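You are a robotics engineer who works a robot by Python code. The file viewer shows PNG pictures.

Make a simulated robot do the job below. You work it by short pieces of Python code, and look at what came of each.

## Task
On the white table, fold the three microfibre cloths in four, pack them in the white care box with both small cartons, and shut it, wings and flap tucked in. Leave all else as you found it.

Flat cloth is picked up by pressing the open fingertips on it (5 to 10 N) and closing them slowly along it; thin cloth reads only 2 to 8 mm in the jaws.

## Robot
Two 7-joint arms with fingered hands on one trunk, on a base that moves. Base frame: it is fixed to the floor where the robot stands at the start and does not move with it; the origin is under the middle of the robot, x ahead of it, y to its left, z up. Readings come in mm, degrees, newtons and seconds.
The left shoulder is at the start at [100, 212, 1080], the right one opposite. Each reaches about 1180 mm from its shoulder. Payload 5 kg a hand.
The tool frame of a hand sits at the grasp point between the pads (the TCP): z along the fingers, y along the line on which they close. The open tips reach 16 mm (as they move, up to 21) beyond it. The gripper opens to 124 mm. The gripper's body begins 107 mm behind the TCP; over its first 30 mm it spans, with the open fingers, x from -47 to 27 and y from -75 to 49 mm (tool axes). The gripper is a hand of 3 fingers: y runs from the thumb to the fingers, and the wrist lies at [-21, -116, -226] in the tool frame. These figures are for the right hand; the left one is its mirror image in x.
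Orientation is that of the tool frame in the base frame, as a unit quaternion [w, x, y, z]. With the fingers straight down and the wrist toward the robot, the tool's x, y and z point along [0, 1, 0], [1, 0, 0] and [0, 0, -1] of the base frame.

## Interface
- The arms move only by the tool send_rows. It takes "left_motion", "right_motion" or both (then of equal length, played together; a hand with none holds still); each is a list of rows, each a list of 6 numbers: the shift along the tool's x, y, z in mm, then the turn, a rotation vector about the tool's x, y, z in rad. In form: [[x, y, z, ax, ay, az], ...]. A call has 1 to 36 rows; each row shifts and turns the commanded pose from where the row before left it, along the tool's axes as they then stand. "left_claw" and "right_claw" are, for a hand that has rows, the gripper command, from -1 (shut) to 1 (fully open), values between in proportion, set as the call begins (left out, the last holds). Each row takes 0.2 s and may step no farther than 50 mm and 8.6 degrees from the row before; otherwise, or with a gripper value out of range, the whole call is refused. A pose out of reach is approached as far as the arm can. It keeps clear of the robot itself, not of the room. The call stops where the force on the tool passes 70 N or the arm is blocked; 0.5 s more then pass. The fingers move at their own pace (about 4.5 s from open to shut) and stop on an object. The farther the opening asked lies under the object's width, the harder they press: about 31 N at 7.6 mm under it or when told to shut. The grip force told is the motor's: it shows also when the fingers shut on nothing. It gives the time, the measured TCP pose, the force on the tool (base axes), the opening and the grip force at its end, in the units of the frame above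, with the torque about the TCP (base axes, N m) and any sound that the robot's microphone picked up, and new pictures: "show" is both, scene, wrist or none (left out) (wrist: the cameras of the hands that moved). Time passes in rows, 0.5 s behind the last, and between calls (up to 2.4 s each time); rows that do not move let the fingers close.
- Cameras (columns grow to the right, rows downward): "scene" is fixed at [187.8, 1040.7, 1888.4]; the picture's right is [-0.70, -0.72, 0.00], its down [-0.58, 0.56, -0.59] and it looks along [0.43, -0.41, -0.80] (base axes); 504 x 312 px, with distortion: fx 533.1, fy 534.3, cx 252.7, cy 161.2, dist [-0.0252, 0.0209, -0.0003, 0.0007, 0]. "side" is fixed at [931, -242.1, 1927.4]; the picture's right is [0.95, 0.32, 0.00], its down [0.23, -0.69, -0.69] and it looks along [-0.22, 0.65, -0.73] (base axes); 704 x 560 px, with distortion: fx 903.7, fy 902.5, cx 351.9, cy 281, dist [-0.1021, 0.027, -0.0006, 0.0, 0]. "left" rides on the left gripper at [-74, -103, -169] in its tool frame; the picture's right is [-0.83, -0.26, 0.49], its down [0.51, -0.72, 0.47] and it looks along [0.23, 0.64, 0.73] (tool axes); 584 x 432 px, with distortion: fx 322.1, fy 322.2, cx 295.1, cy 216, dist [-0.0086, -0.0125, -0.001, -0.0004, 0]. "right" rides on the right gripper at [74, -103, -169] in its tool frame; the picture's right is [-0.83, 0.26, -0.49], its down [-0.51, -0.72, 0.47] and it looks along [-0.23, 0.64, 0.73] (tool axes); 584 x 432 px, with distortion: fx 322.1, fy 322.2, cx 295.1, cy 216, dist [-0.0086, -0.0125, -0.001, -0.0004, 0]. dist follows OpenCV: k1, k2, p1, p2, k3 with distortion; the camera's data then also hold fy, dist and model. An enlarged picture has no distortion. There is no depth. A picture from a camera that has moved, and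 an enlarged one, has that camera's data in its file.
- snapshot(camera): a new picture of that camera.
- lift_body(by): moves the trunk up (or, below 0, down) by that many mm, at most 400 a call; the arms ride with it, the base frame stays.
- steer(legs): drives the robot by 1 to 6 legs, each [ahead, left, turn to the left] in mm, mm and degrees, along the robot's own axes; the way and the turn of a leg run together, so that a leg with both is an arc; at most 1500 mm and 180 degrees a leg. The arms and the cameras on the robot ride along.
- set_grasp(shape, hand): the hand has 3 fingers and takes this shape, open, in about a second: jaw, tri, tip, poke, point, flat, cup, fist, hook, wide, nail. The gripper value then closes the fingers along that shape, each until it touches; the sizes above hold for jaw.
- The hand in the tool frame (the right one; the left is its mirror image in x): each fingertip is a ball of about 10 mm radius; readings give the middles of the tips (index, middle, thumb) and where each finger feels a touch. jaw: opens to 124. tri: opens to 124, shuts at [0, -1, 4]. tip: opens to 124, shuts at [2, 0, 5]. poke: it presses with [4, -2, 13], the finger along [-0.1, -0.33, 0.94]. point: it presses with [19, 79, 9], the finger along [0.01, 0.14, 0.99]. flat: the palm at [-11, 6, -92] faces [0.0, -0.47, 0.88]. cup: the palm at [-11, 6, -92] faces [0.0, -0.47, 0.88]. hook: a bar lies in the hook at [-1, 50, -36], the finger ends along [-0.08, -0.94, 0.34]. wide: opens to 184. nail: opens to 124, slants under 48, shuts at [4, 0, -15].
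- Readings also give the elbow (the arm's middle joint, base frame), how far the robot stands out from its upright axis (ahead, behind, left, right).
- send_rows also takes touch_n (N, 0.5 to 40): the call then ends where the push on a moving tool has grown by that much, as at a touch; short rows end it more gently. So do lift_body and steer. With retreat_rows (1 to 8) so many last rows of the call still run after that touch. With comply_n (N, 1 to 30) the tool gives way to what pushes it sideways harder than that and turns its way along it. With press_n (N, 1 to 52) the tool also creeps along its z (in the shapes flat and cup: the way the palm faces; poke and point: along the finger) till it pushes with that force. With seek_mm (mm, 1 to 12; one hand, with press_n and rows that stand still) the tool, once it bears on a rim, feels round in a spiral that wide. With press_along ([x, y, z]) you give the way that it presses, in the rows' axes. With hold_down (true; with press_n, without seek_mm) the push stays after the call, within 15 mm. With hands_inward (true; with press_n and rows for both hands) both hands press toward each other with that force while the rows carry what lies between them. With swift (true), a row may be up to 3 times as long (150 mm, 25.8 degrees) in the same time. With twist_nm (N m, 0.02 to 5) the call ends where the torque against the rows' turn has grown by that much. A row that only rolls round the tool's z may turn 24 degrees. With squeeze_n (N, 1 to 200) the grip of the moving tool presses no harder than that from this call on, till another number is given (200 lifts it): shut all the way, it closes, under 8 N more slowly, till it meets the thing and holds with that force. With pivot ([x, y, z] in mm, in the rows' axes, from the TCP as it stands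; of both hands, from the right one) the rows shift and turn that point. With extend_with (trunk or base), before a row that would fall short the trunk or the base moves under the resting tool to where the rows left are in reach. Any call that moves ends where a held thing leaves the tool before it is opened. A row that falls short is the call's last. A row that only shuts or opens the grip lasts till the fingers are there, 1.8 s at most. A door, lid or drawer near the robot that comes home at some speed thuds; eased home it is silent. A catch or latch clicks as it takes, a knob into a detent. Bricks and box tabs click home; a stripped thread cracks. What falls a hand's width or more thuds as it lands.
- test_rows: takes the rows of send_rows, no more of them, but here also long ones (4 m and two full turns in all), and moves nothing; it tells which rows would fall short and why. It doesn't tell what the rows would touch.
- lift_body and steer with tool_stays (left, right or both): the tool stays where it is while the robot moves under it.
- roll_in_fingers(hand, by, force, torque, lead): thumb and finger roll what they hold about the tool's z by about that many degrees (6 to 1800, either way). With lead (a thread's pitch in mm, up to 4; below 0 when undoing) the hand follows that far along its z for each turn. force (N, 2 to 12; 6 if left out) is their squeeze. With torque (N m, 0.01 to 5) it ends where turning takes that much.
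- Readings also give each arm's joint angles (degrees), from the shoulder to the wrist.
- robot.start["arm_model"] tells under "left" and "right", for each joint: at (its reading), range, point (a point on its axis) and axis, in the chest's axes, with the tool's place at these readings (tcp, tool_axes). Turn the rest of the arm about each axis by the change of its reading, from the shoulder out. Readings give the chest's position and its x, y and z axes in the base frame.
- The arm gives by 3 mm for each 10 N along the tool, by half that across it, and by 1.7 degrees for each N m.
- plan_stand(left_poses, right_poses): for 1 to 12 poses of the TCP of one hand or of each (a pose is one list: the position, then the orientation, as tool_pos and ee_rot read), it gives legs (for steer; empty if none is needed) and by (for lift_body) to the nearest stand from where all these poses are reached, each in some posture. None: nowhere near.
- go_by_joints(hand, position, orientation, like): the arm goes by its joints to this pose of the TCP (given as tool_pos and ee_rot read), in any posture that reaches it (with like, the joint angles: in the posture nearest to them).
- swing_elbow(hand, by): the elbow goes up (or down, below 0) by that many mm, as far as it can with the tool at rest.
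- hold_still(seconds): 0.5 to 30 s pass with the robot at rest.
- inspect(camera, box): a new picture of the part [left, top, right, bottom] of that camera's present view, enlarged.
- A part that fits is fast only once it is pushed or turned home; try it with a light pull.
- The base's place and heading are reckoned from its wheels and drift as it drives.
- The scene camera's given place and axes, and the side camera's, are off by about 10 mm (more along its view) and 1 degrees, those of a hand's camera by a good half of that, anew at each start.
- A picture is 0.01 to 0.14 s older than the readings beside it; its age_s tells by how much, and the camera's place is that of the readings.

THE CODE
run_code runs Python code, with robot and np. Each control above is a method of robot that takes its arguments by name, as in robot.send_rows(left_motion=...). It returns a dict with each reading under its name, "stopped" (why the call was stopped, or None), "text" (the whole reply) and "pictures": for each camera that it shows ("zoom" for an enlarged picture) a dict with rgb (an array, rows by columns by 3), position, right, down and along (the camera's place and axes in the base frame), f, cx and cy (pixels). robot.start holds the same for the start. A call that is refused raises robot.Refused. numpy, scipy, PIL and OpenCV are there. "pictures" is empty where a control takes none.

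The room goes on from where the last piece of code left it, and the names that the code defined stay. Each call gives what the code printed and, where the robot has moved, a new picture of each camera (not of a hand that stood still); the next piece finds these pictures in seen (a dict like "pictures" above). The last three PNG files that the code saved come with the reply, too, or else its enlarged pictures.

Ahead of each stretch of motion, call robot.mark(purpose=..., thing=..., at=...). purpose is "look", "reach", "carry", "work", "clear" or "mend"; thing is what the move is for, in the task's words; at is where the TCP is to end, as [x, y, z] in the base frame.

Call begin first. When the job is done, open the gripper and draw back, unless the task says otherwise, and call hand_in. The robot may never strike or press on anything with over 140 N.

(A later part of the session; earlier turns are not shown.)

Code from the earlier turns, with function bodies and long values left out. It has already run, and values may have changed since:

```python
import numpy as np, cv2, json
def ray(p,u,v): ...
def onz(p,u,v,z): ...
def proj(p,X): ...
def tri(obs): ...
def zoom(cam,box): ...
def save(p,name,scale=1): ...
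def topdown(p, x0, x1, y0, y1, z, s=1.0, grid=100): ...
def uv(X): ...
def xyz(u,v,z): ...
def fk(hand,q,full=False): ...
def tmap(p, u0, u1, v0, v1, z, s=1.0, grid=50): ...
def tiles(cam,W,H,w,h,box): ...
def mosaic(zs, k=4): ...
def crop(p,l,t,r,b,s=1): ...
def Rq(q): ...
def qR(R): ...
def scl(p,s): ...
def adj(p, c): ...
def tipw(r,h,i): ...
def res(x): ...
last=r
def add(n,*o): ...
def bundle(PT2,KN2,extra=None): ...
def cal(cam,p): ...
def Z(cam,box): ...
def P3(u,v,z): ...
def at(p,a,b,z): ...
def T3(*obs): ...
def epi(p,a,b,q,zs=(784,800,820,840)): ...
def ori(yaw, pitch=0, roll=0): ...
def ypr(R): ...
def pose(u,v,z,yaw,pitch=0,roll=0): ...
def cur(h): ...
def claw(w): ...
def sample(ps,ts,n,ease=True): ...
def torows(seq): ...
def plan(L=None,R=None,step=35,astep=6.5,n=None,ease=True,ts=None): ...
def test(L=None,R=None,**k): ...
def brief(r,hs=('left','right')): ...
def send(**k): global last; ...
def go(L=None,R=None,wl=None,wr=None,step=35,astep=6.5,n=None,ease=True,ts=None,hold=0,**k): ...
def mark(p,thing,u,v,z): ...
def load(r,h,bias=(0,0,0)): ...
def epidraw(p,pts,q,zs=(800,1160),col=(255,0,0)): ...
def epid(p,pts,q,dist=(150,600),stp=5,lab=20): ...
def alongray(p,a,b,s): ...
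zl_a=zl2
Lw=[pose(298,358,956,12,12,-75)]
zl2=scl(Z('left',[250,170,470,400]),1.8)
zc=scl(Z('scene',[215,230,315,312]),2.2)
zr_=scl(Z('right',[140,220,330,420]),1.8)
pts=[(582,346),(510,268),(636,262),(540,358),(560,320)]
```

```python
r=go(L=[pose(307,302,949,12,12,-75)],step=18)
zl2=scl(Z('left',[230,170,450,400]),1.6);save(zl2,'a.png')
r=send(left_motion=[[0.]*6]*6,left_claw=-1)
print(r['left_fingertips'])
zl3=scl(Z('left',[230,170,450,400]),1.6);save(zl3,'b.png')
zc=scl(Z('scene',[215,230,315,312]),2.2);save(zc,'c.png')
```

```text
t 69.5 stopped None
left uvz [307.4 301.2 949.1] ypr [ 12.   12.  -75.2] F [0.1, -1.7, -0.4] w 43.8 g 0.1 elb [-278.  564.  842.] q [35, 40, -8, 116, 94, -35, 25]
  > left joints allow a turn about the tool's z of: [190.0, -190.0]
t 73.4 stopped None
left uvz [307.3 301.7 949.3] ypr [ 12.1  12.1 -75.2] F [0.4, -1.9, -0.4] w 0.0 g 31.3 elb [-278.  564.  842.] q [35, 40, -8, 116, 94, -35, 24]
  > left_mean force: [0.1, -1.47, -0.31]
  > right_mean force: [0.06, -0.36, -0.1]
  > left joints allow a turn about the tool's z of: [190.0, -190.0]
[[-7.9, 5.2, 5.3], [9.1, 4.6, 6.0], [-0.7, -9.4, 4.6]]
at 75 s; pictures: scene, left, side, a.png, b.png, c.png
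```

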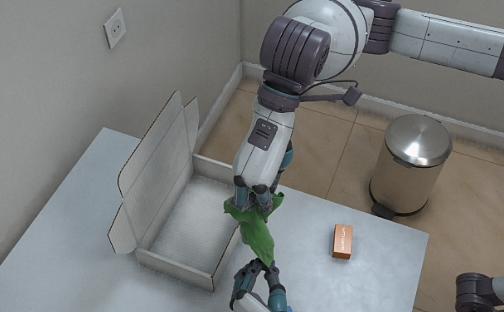

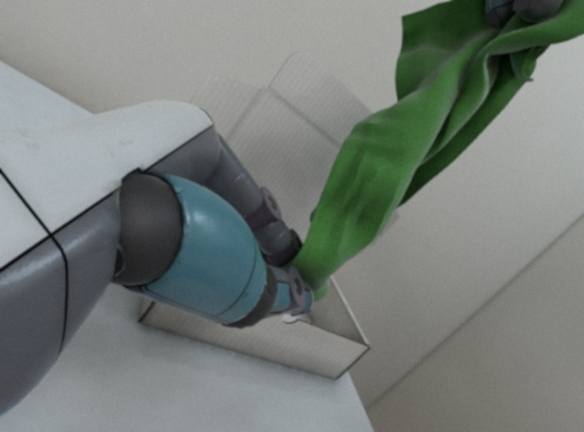

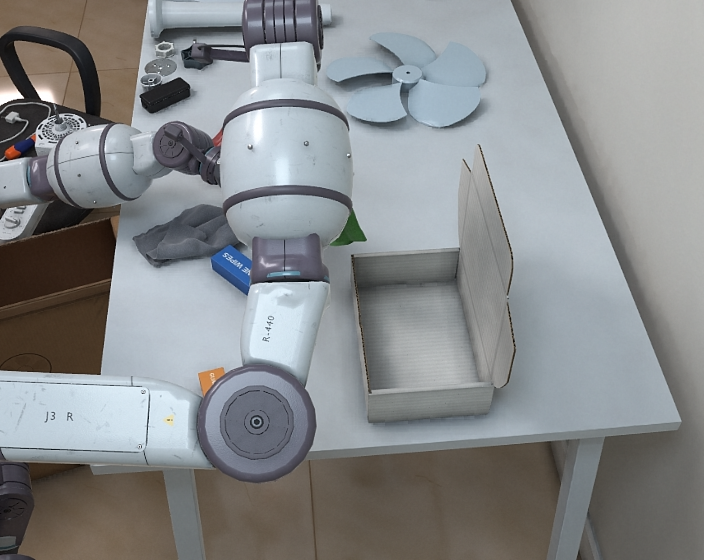

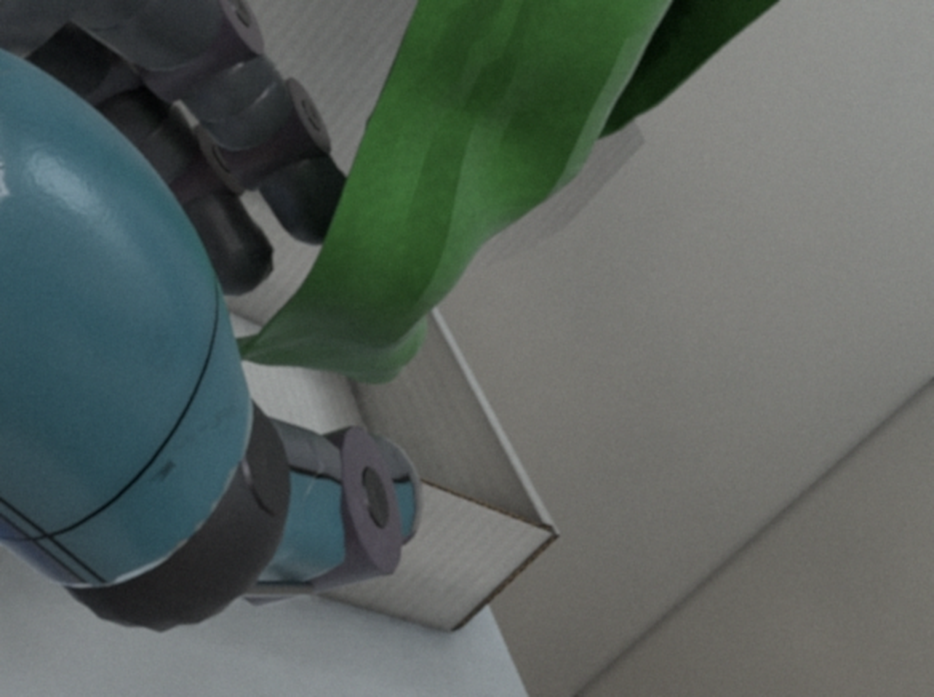

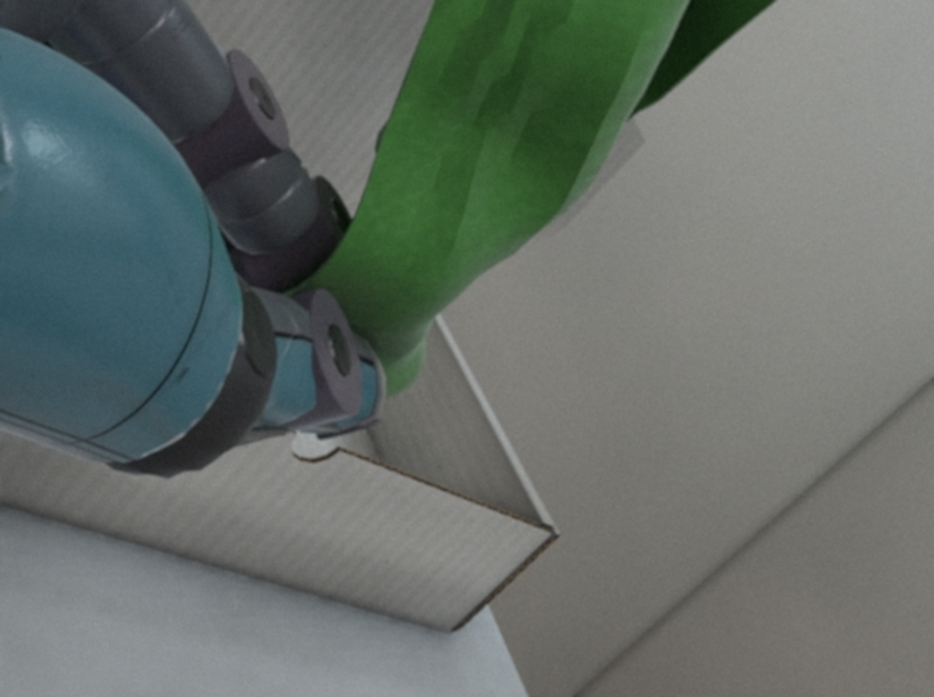

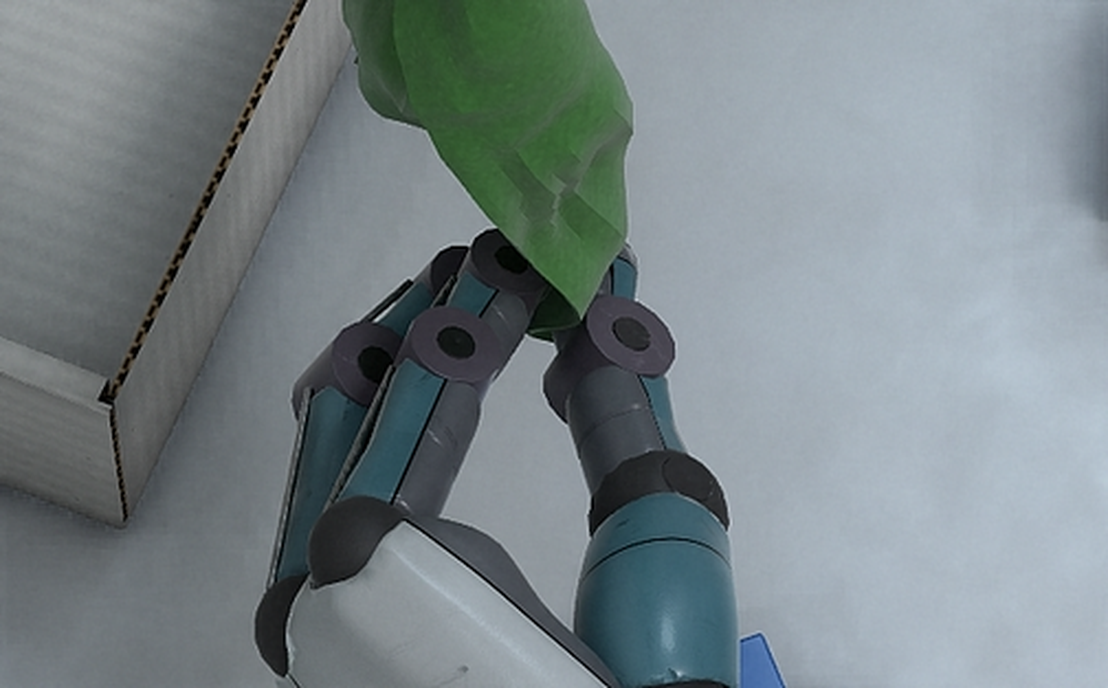

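```python
mark('work','green microfibre cloth',300,340,1150)
Lw=[pose(305,350,1020,8,6,-50),pose(300,340,1150,0,0,-15)]
Rw=[pose(310,205,1135,48),pose(300,150,1075,12,0,15)]
rows,seqs=plan(Lw,Rw,step=25)
print([round(np.linalg.norm(a[0]-b[0])) for a,b in zip(seqs['left'],seqs['right'])])
t=test(Lw,Rw,step=25)
r=go(Lw,Rw,step=25)
print(r['left_fingertips'],r['right_fingertips'])
```

```text
[206, 205, 201, 196, 192, 190, 188, 185, 181, 179, 179, 183, 190, 197, 202, 204]
15 rows: every row is in reach
left fingertips at the last pose, as now bent (base frame): [[489.0, 721.0, 1147.0], [481.0, 736.0, 1141.0], [473.0, 722.0, 1145.0]]
right fingertips at the last pose, as now bent (base frame): [[555.0, 564.0, 1073.0], [570.0, 544.0, 1068.0], [548.0, 545.0, 1071.0]]
t 79.7 stopped None
left uvz [ 300.   339.5 1148.5] ypr [  0.   -0.3 -15. ] F [5.1, -5.6, -2.2] w 0.0 g 30.8 elb [ -65.  658. 1085.] q [93, 50, -33, 119, 72, -93, 47]
right uvz [ 300.2  151.  1076.1] ypr [12.1  0.4 14.7] F [-2.1, 3.8, 2.3] w 0.0 g 30.9 elb [ 223. -355. 1108.] q [103, 38, -59, 128, 56, -95, 81]
  > left joints allow a turn about the tool's z of: [200.0, -150.0]
  > right joints allow a turn about the tool's z of: [90.0, -240.0]
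[[-7.9, 5.2, 5.3], [9.1, 4.6, 6.0], [-0.7, -9.4, 4.6]] [[9.8, 3.8, 5.6], [-15.1, 4.5, 4.1], [-2.3, -11.6, 3.4]]
at 80 s; pictures: scene, right, left, side
```

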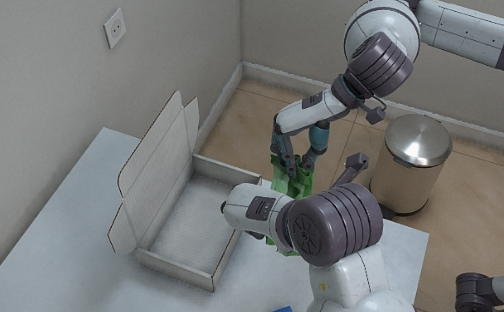

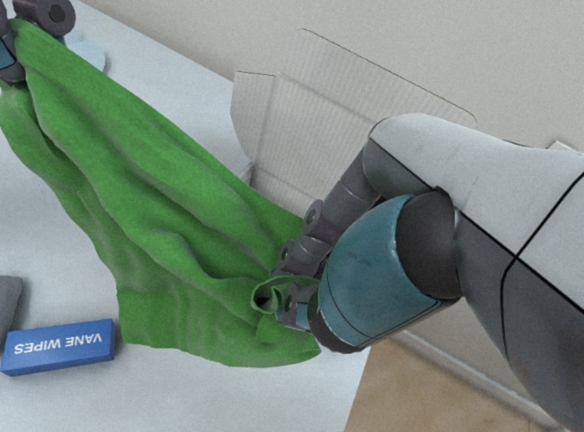

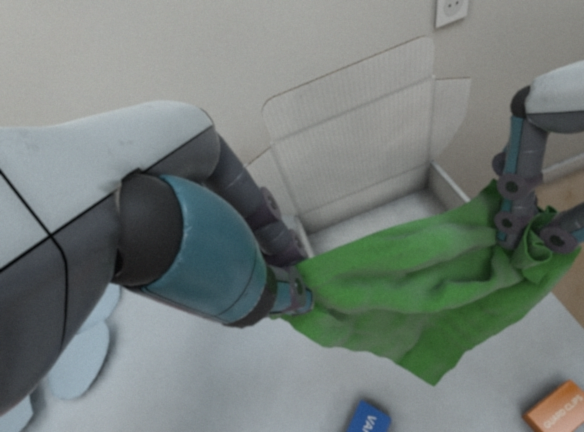

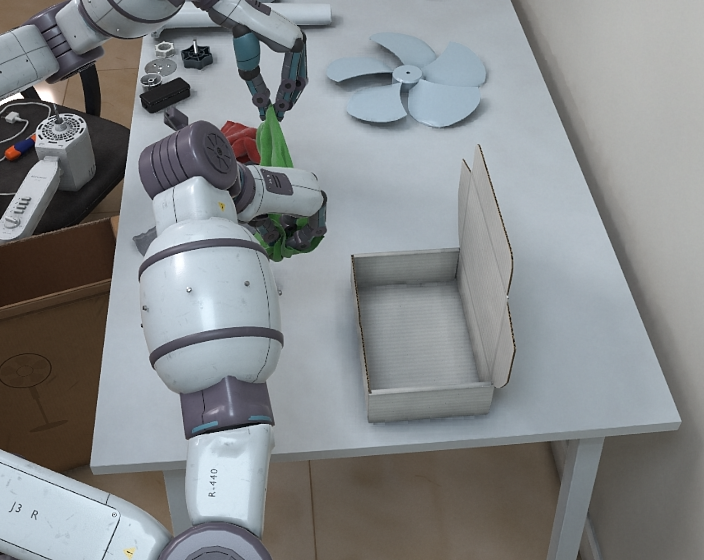

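```python
mark('clear','green microfibre cloth',290,130,1000)
r=go(R=[pose(300,160,1080,12,0,15)],wr=48,n=2,hold=6)
mark('reach','green microfibre cloth',300,260,950)
Rw=[pose(298,125,1085,8,0,28),pose(290,150,990,0,0,60)]
r=go(R=Rw,step=25)
zl2=scl(Z('left',[250,230,480,432]),1.8);save(zl2,'a.png')
zr_=scl(Z('right',[0,60,330,380]),1.8);save(zr_,'b.png')
zs=scl(Z('side',[220,90,350,290]),1.5);save(zs,'c.png')
```

```text
t 82.6 stopped None
right uvz [ 300.1  158.5 1079.4] ypr [12.1 -0.1 15.1] F [0.1, -0.5, 0.3] w 49.3 g 0.1 elb [ 227. -347. 1112.] q [104, 37, -60, 127, 56, -95, 82]
  > left_mean force: [0.02, -0.87, -0.23]
  > right_mean force: [0.17, -0.23, 0.2]
  > right joints allow a turn about the tool's z of: [90.0, -240.0]
t 85.3 stopped None
right uvz [288.7 150.1 990.4] ypr [-0.1 -0.2 60.1] F [0.4, 0.5, 1.1] w 49.3 g 0.1 elb [  68. -465.  950.] q [65, 49, -47, 136, 28, -53, 108]
  > right joints allow a turn about the tool's z of: [90.0, -360.0]
at 88 s; pictures: scene, right, side, a.png, b.png, c.png
```

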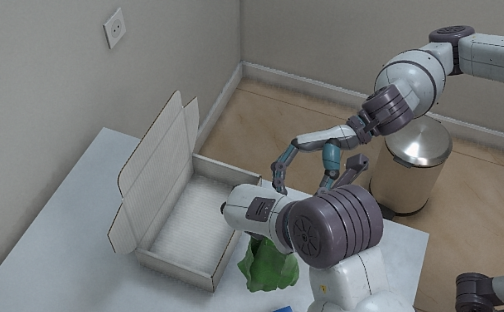

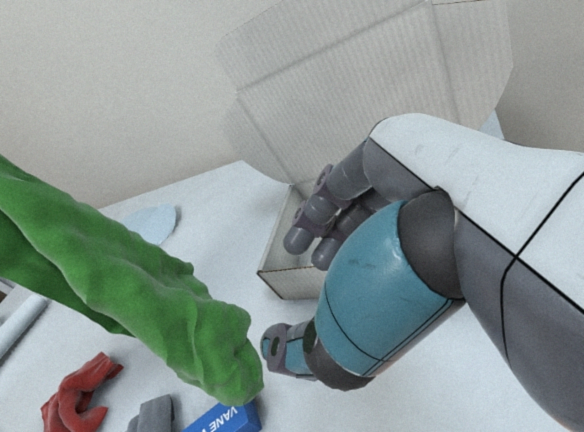

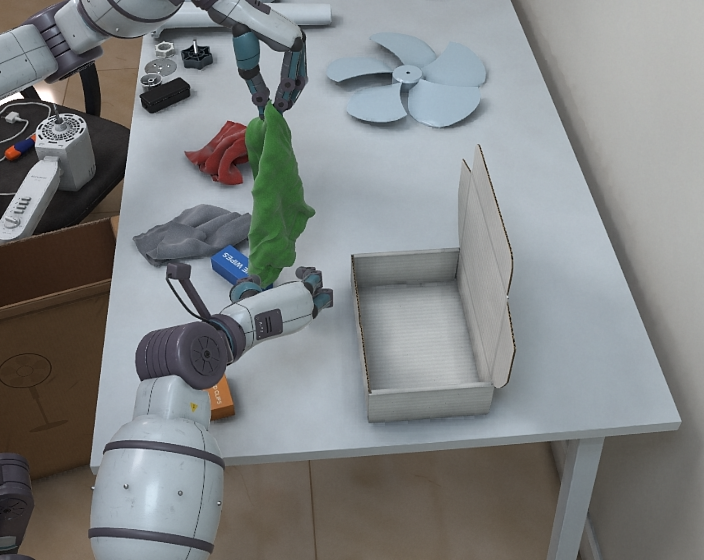

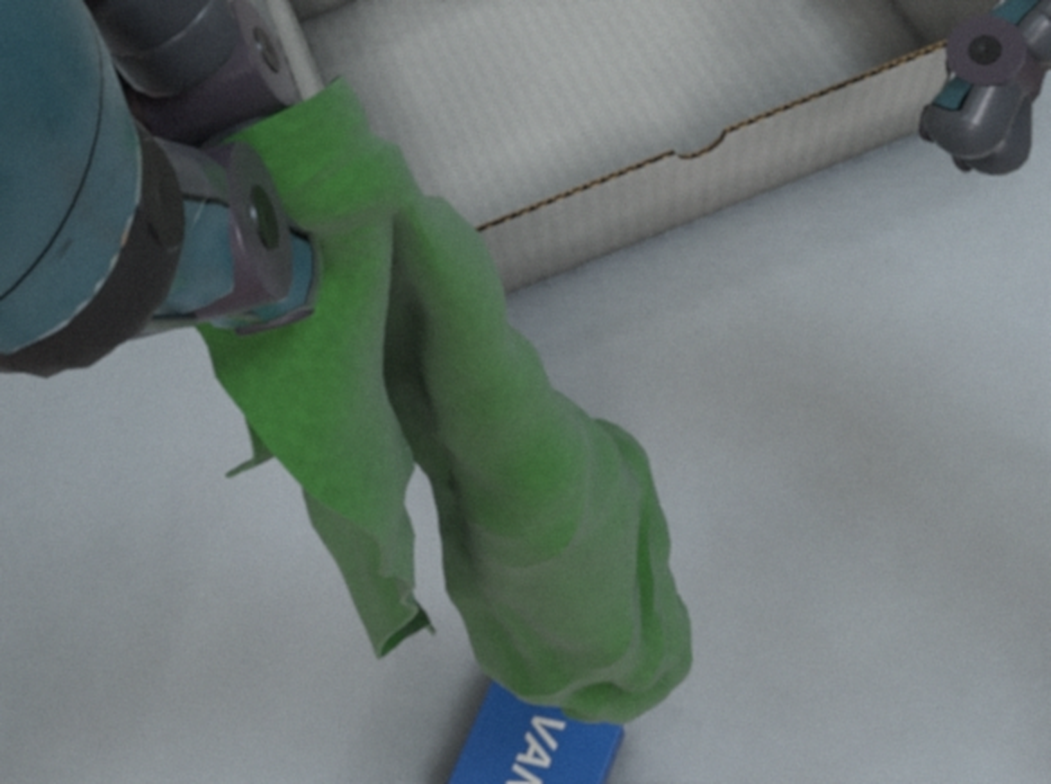

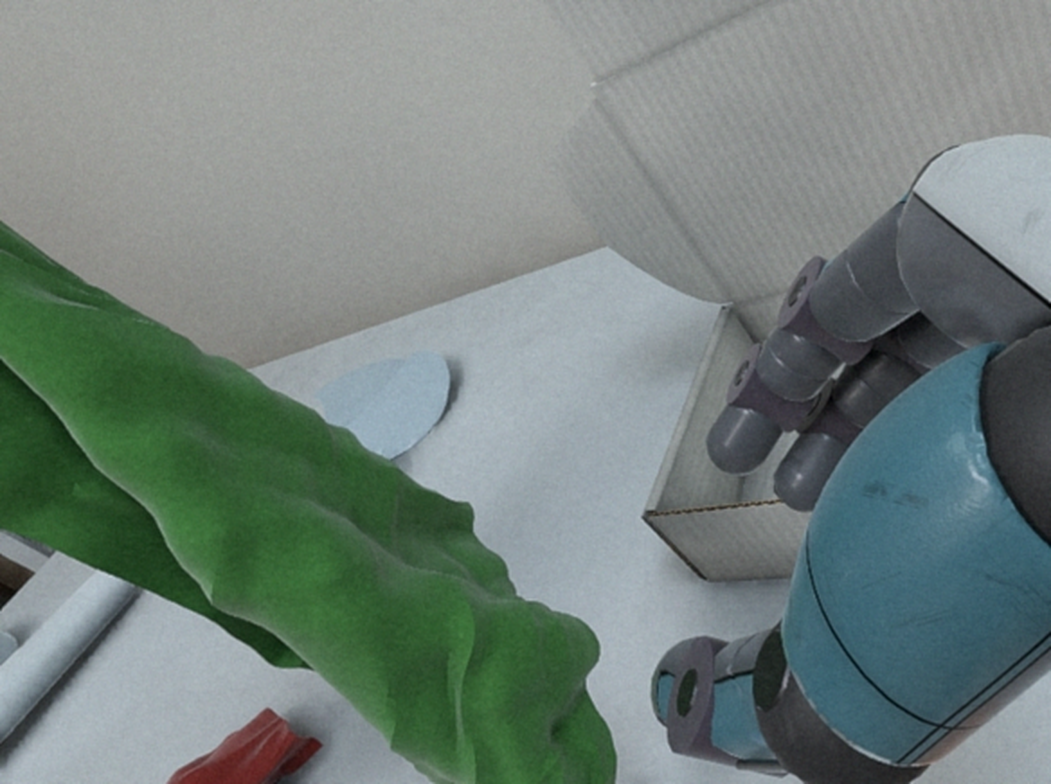

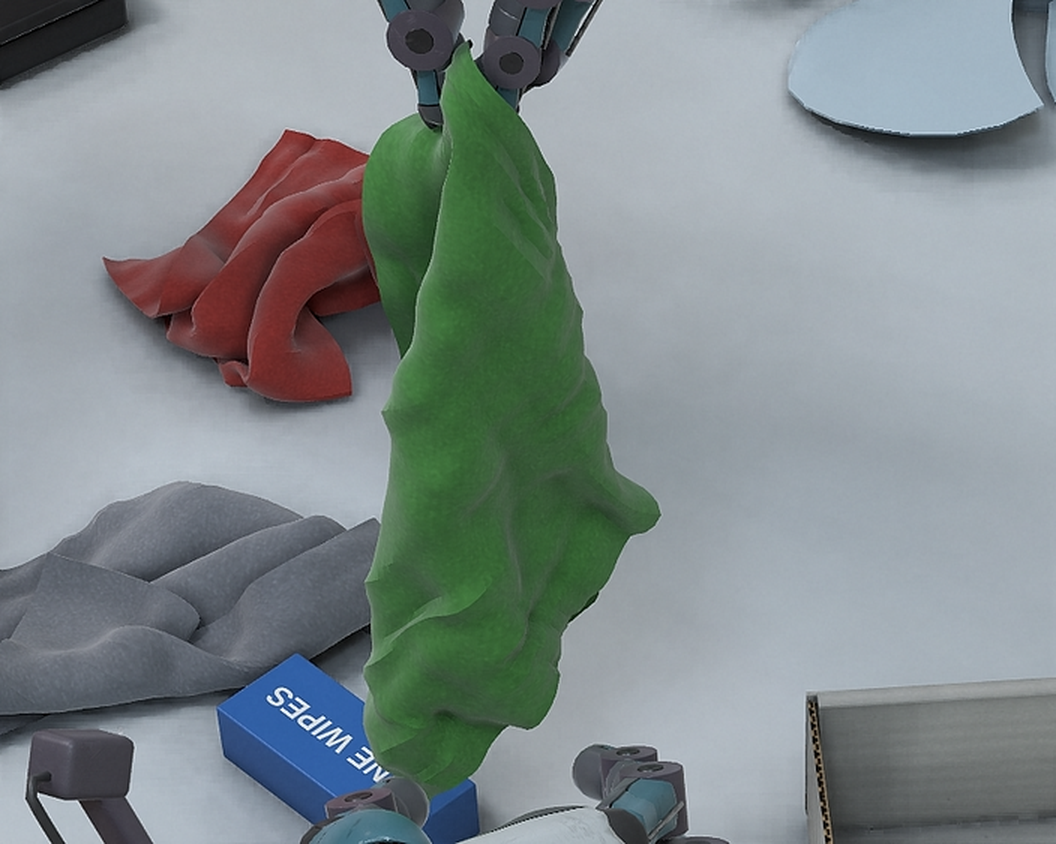

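```python
zc=scl(Z('scene',[225,225,315,300]),2.2);save(zc,'a.png')
zs=scl(Z('side',[235,170,325,290]),1.5);save(zs,'b.png')
zr_=scl(Z('right',[80,240,290,420]),1.8);save(zr_,'c.png')
```

```text
at 93 s; pictures: a.png, b.png, c.png
```

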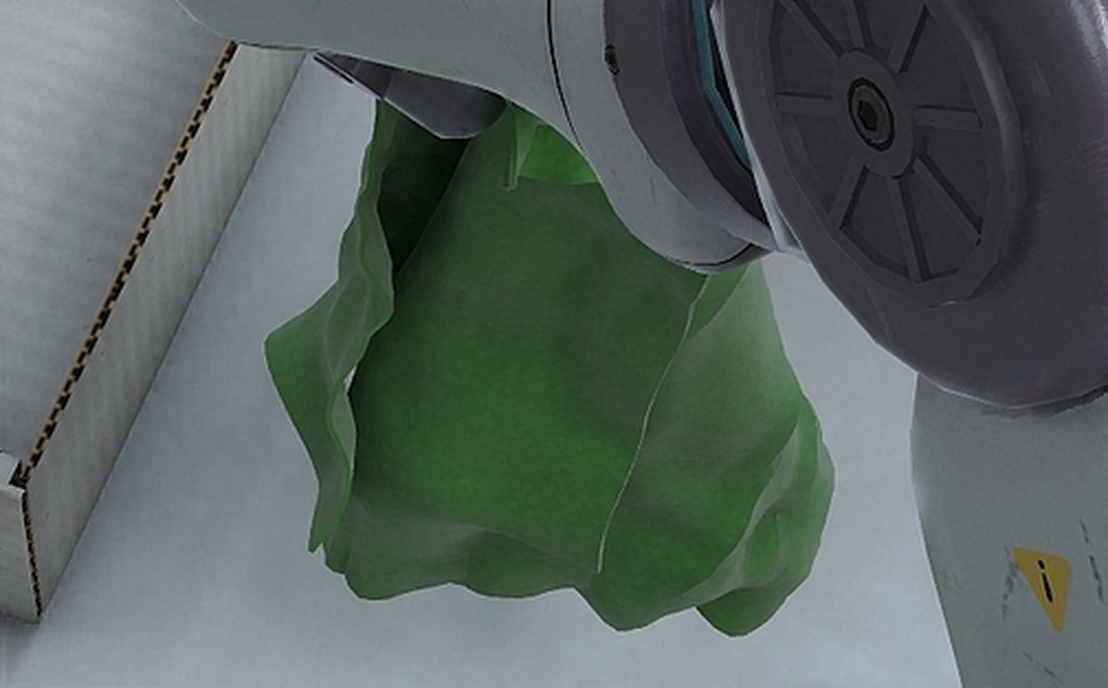

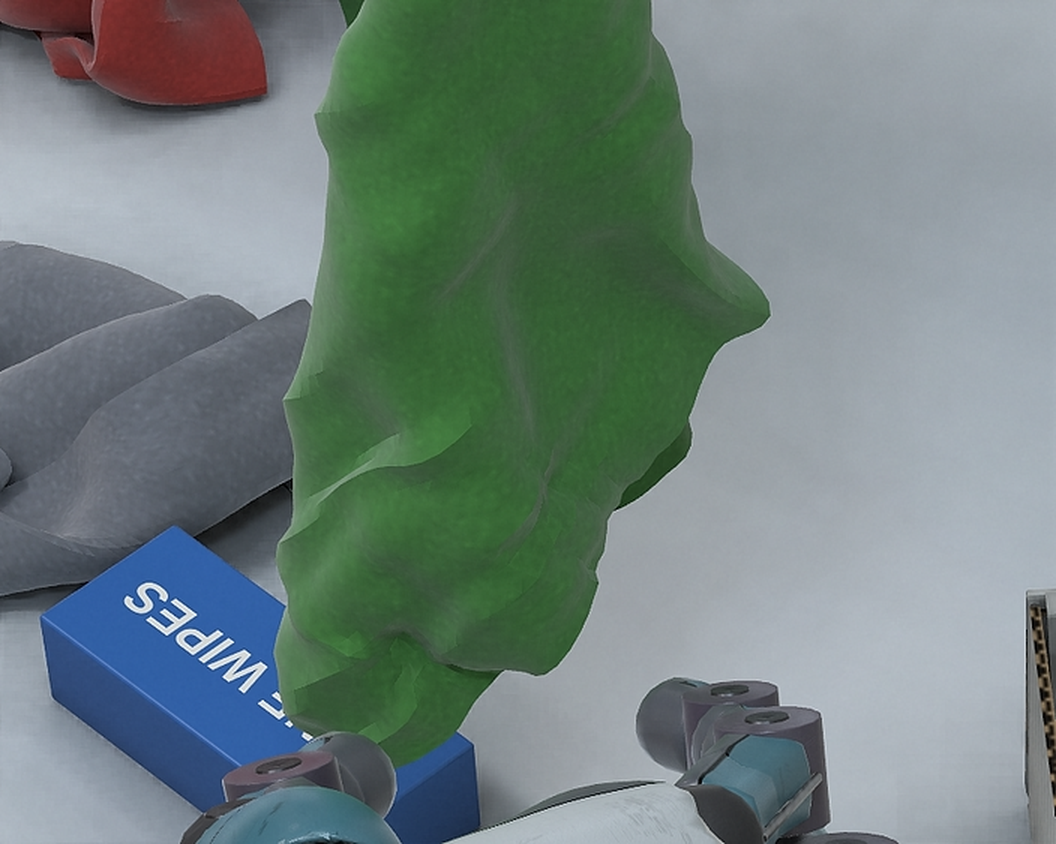

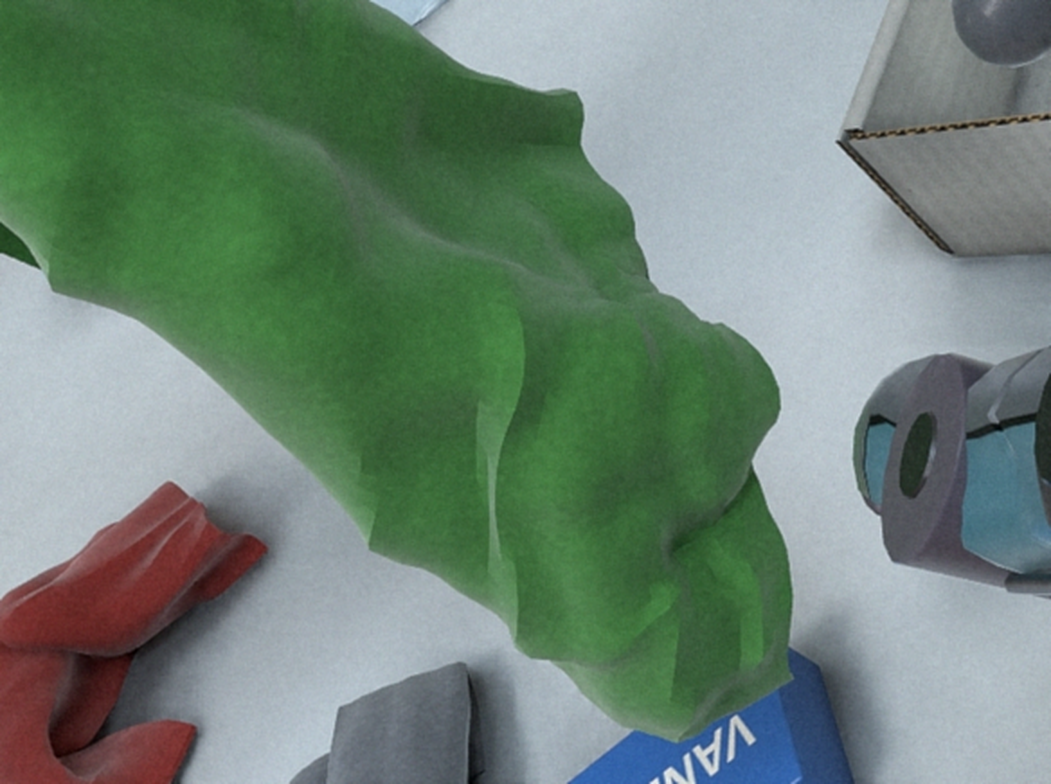

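```python
zl2=scl(Z('left',[260,290,400,432]),1.8)
pts=[(598,572),(312,550),(640,440),(690,320),(350,470),(265,345),(622,630),(390,310)]
save(epid(zc,pts,zl2,(860,1100),5,20),'a.png')
zr2=scl(Z('right',[0,150,300,420]),1.8)
save(epid(zc,pts,zr2,(860,1100),5,20),'b.png')
save(epid(zc,pts,zs,(860,1100),5,20),'c.png')
```

```text
at 96 s; pictures: a.png, b.png, c.png
```

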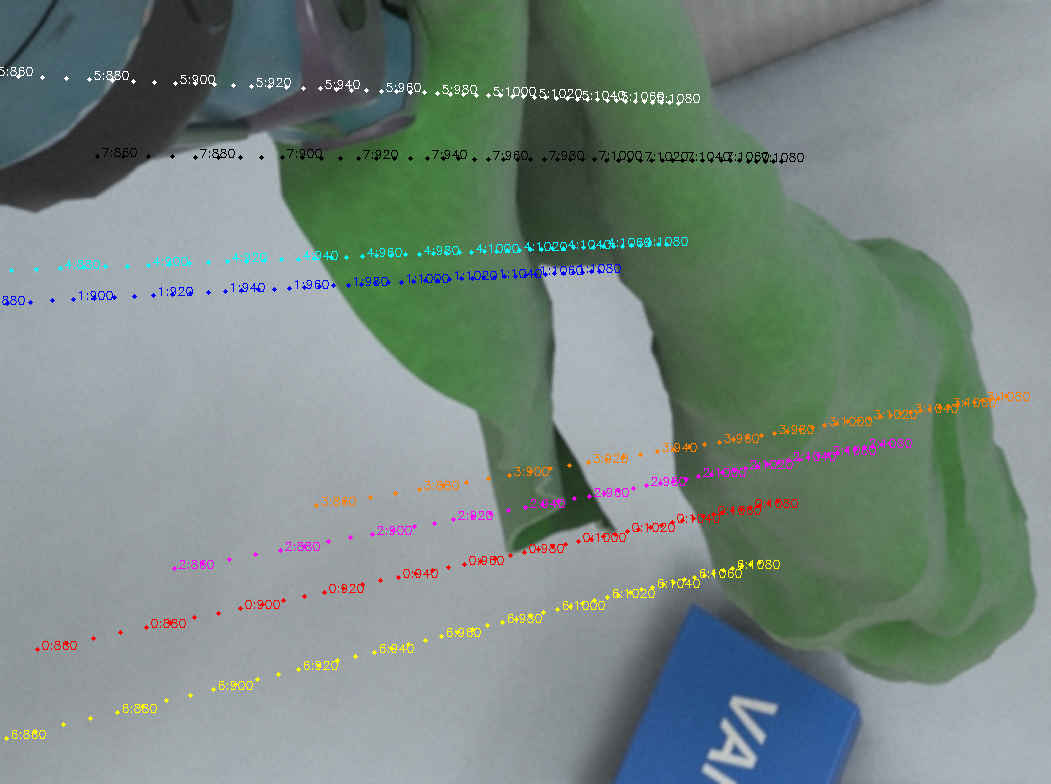

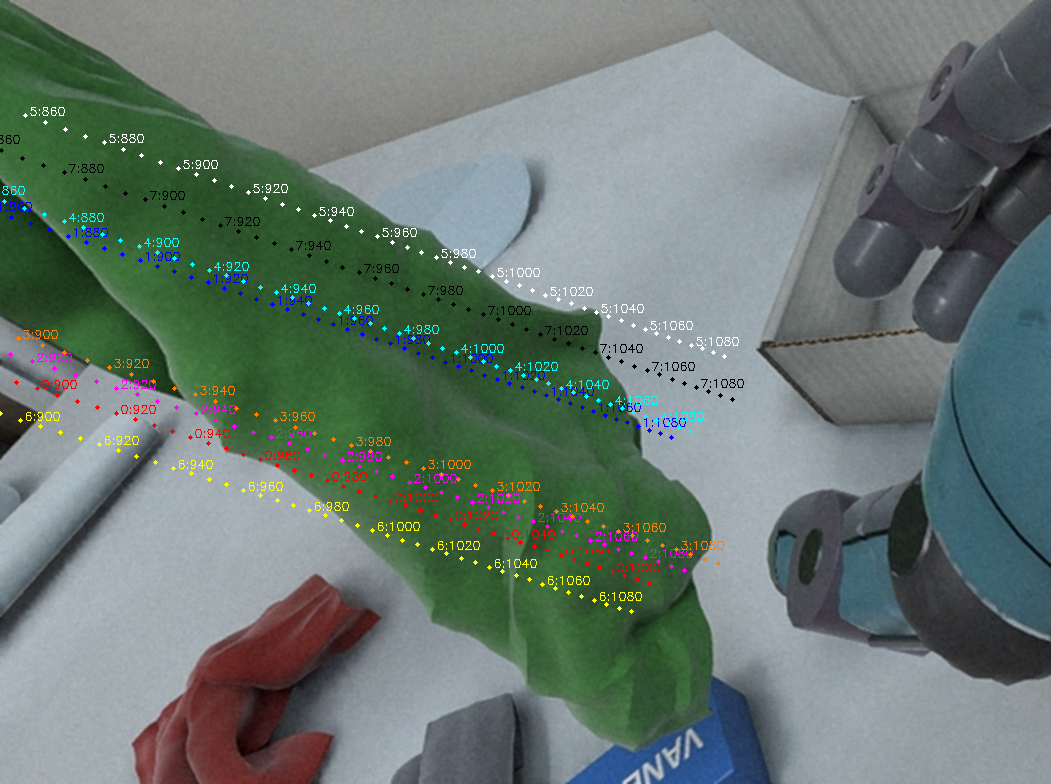

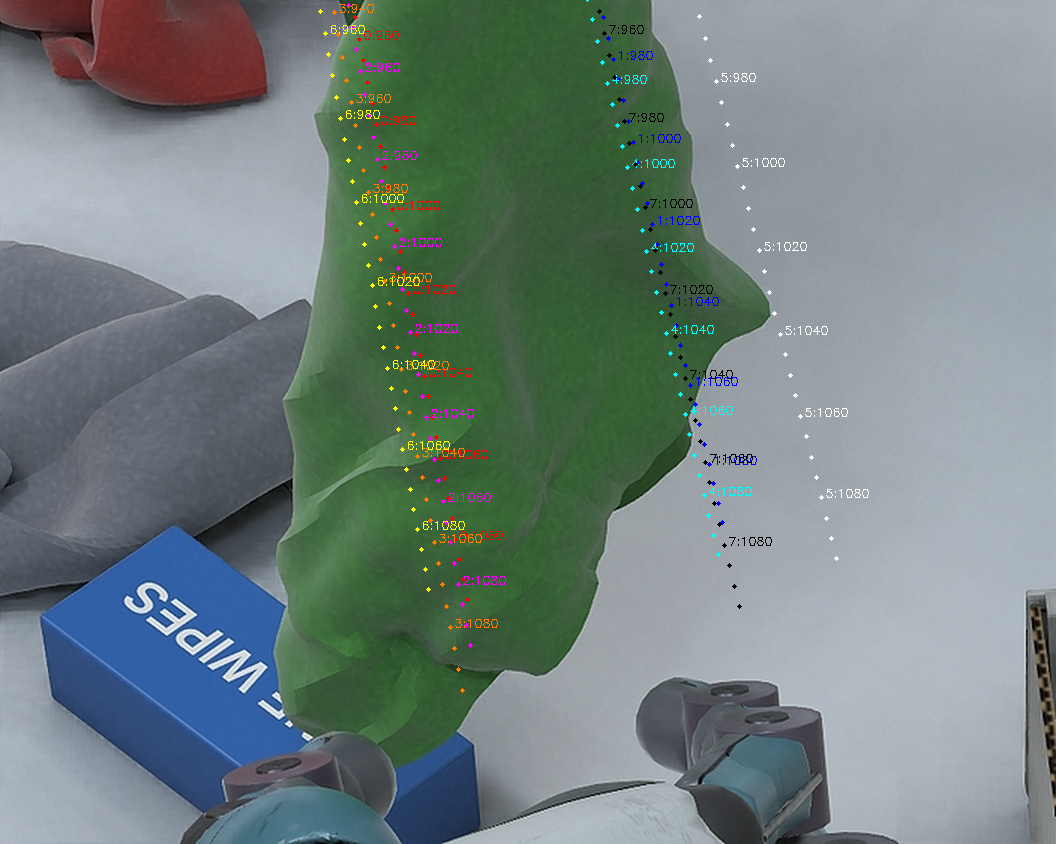

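```python
print([alongray(zc,312,550,s) for s in (1000,1020,1040)],alongray(zc,598,572,1010))
mark('work','green microfibre cloth',265,345,1160)
Lw=[pose(265,345,1160,-105,12,0)]
t=test(L=Lw,astep=5.5)
r=go(L=Lw,astep=5.5,hold=2)
zc=scl(Z('scene',[225,215,335,312]),2.2);save(zc,'a.png')
zs=scl(Z('side',[200,130,330,290]),1.5);save(zs,'b.png')
zr_=scl(Z('right',[0,180,290,432]),1.8);save(zr_,'c.png')
```

```text
[array([323.9, 362.2, 973.6]), array([327.2, 354.7, 955.4]), array([330.4, 347.2, 937.1])] [270.5 341.  963.7]
25 rows: every row is in reach
left fingertips at the last pose, as now bent (base frame): [[439.0, 711.0, 1156.0], [457.0, 713.0, 1155.0], [446.0, 726.0, 1153.0]]
t 102.7 stopped None
left uvz [ 265.5  345.4 1159.6] ypr [-104.9   11.9   -0. ] F [-0.1, -0.7, -0.3] w 0.0 g 31.3 elb [ -15.  632. 1111.] q [100, 45, -41, 94, 126, -104, -56]
  > left_mean force: [-0.09, -0.69, -0.3]
  > right_mean force: [0.91, 0.17, 1.06]
  > left joints allow a turn about the tool's z of: [100.0, -250.0]
at 104 s; pictures: scene, left, side, a.png, b.png, c.png
```

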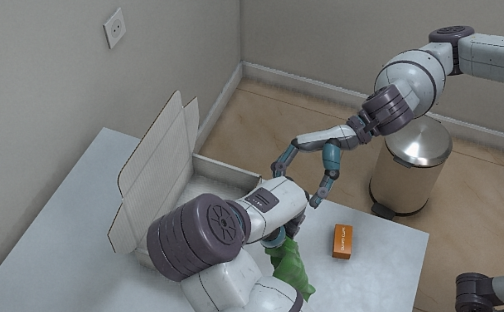

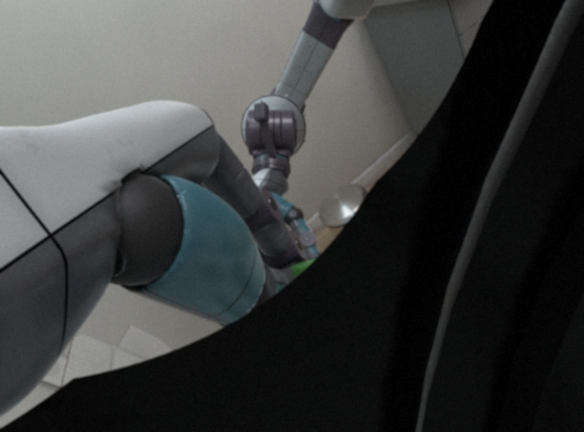

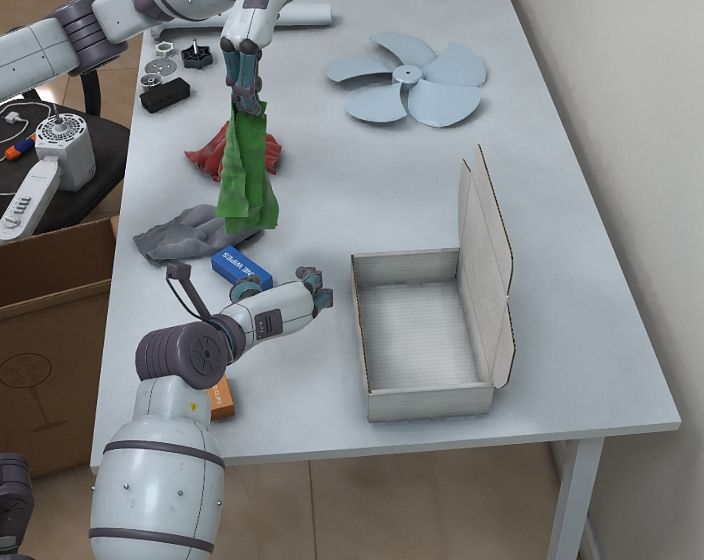

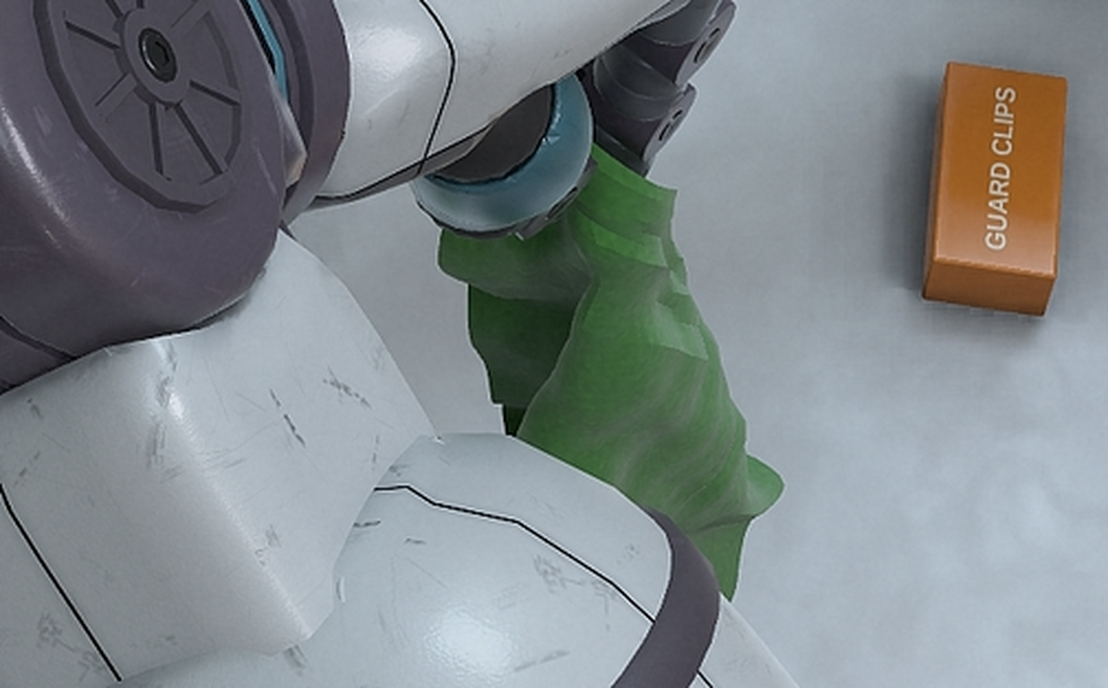

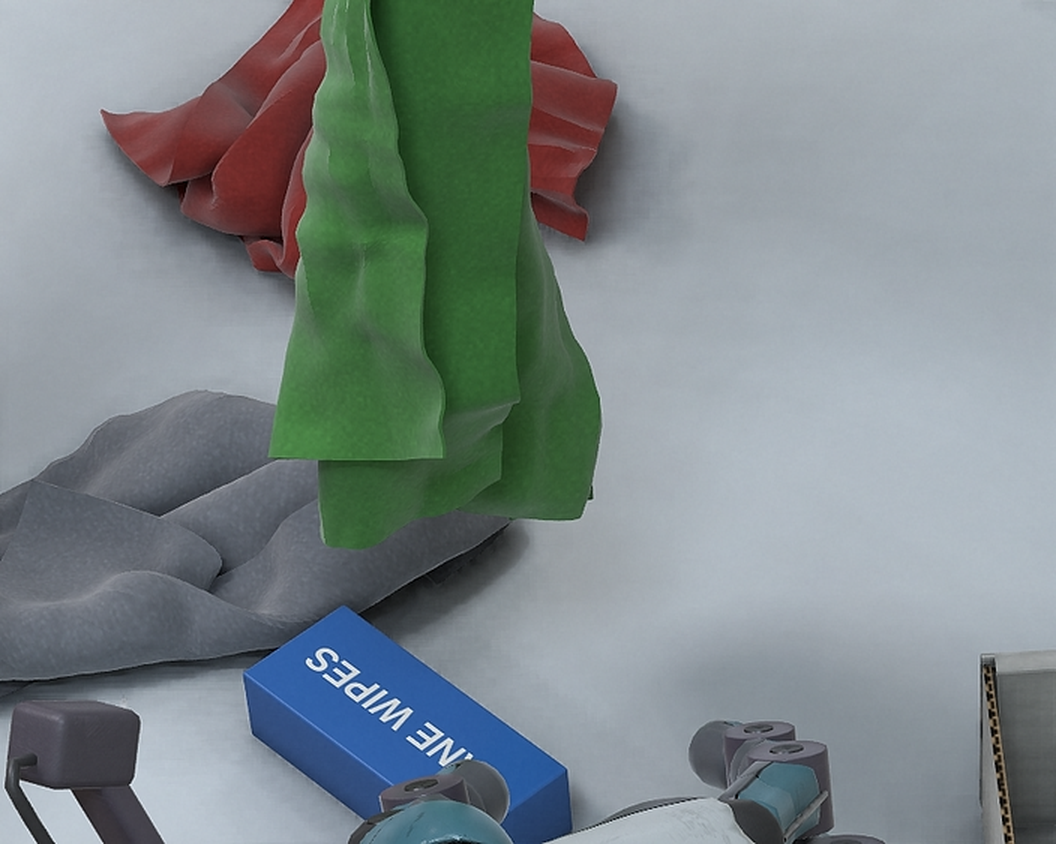

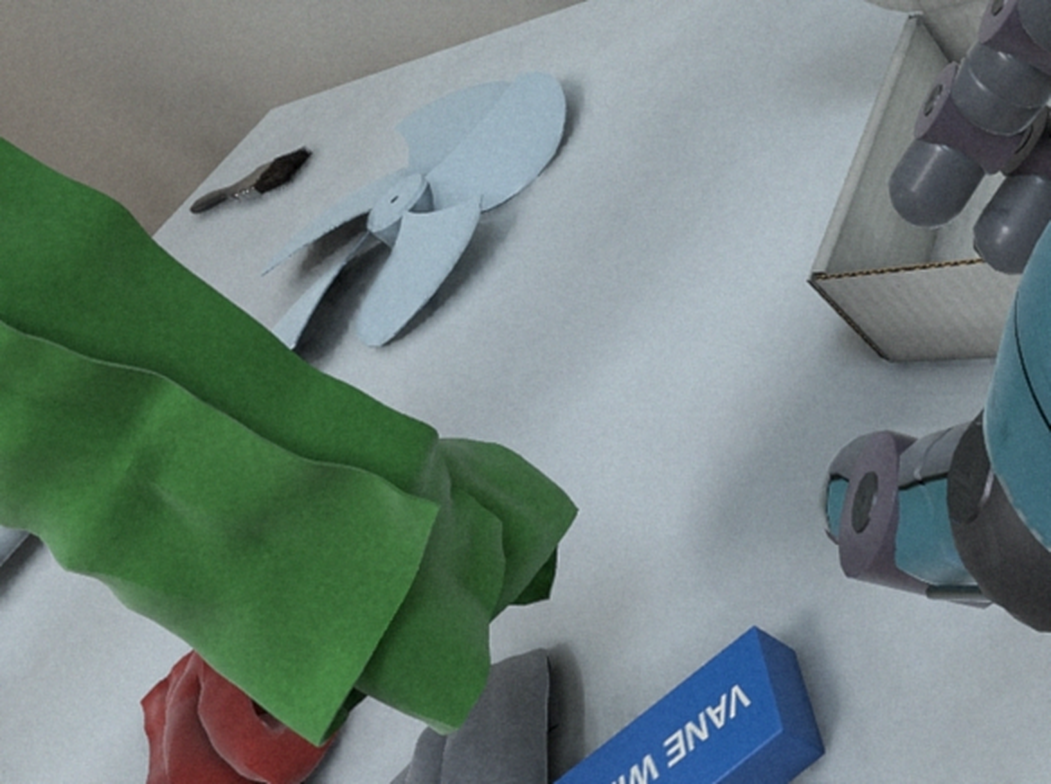

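```python
print('G1',T3((zs,442,457),(zr_,438,506)),'fold',T3((zs,270,457),(zr_,320,745)))
pts=[(442,457),(440,385),(425,340),(427,220),(400,150),(355,459),(518,403),(600,400)]
o=zs['position'];print(np.linalg.norm(xyz(260,320,950)-o))
save(epid(zs,pts,zr_,(1380,1540),5,20),'a.png')
zs3=scl(Z('side',[205,80,295,240]),1.5);save(zs3,'b.png')
zr3=scl(Z('right',[0,60,200,400]),1.8);save(zr3,'c.png')
```

```text
G1 (array([249.1, 303.3, 978.9]), [1.6, 1.6]) fold (array([195.9, 327.5, 960.4]), [2.4, 2.4])
1424.4744749070312
at 104 s; pictures: a.png, b.png, c.png
```

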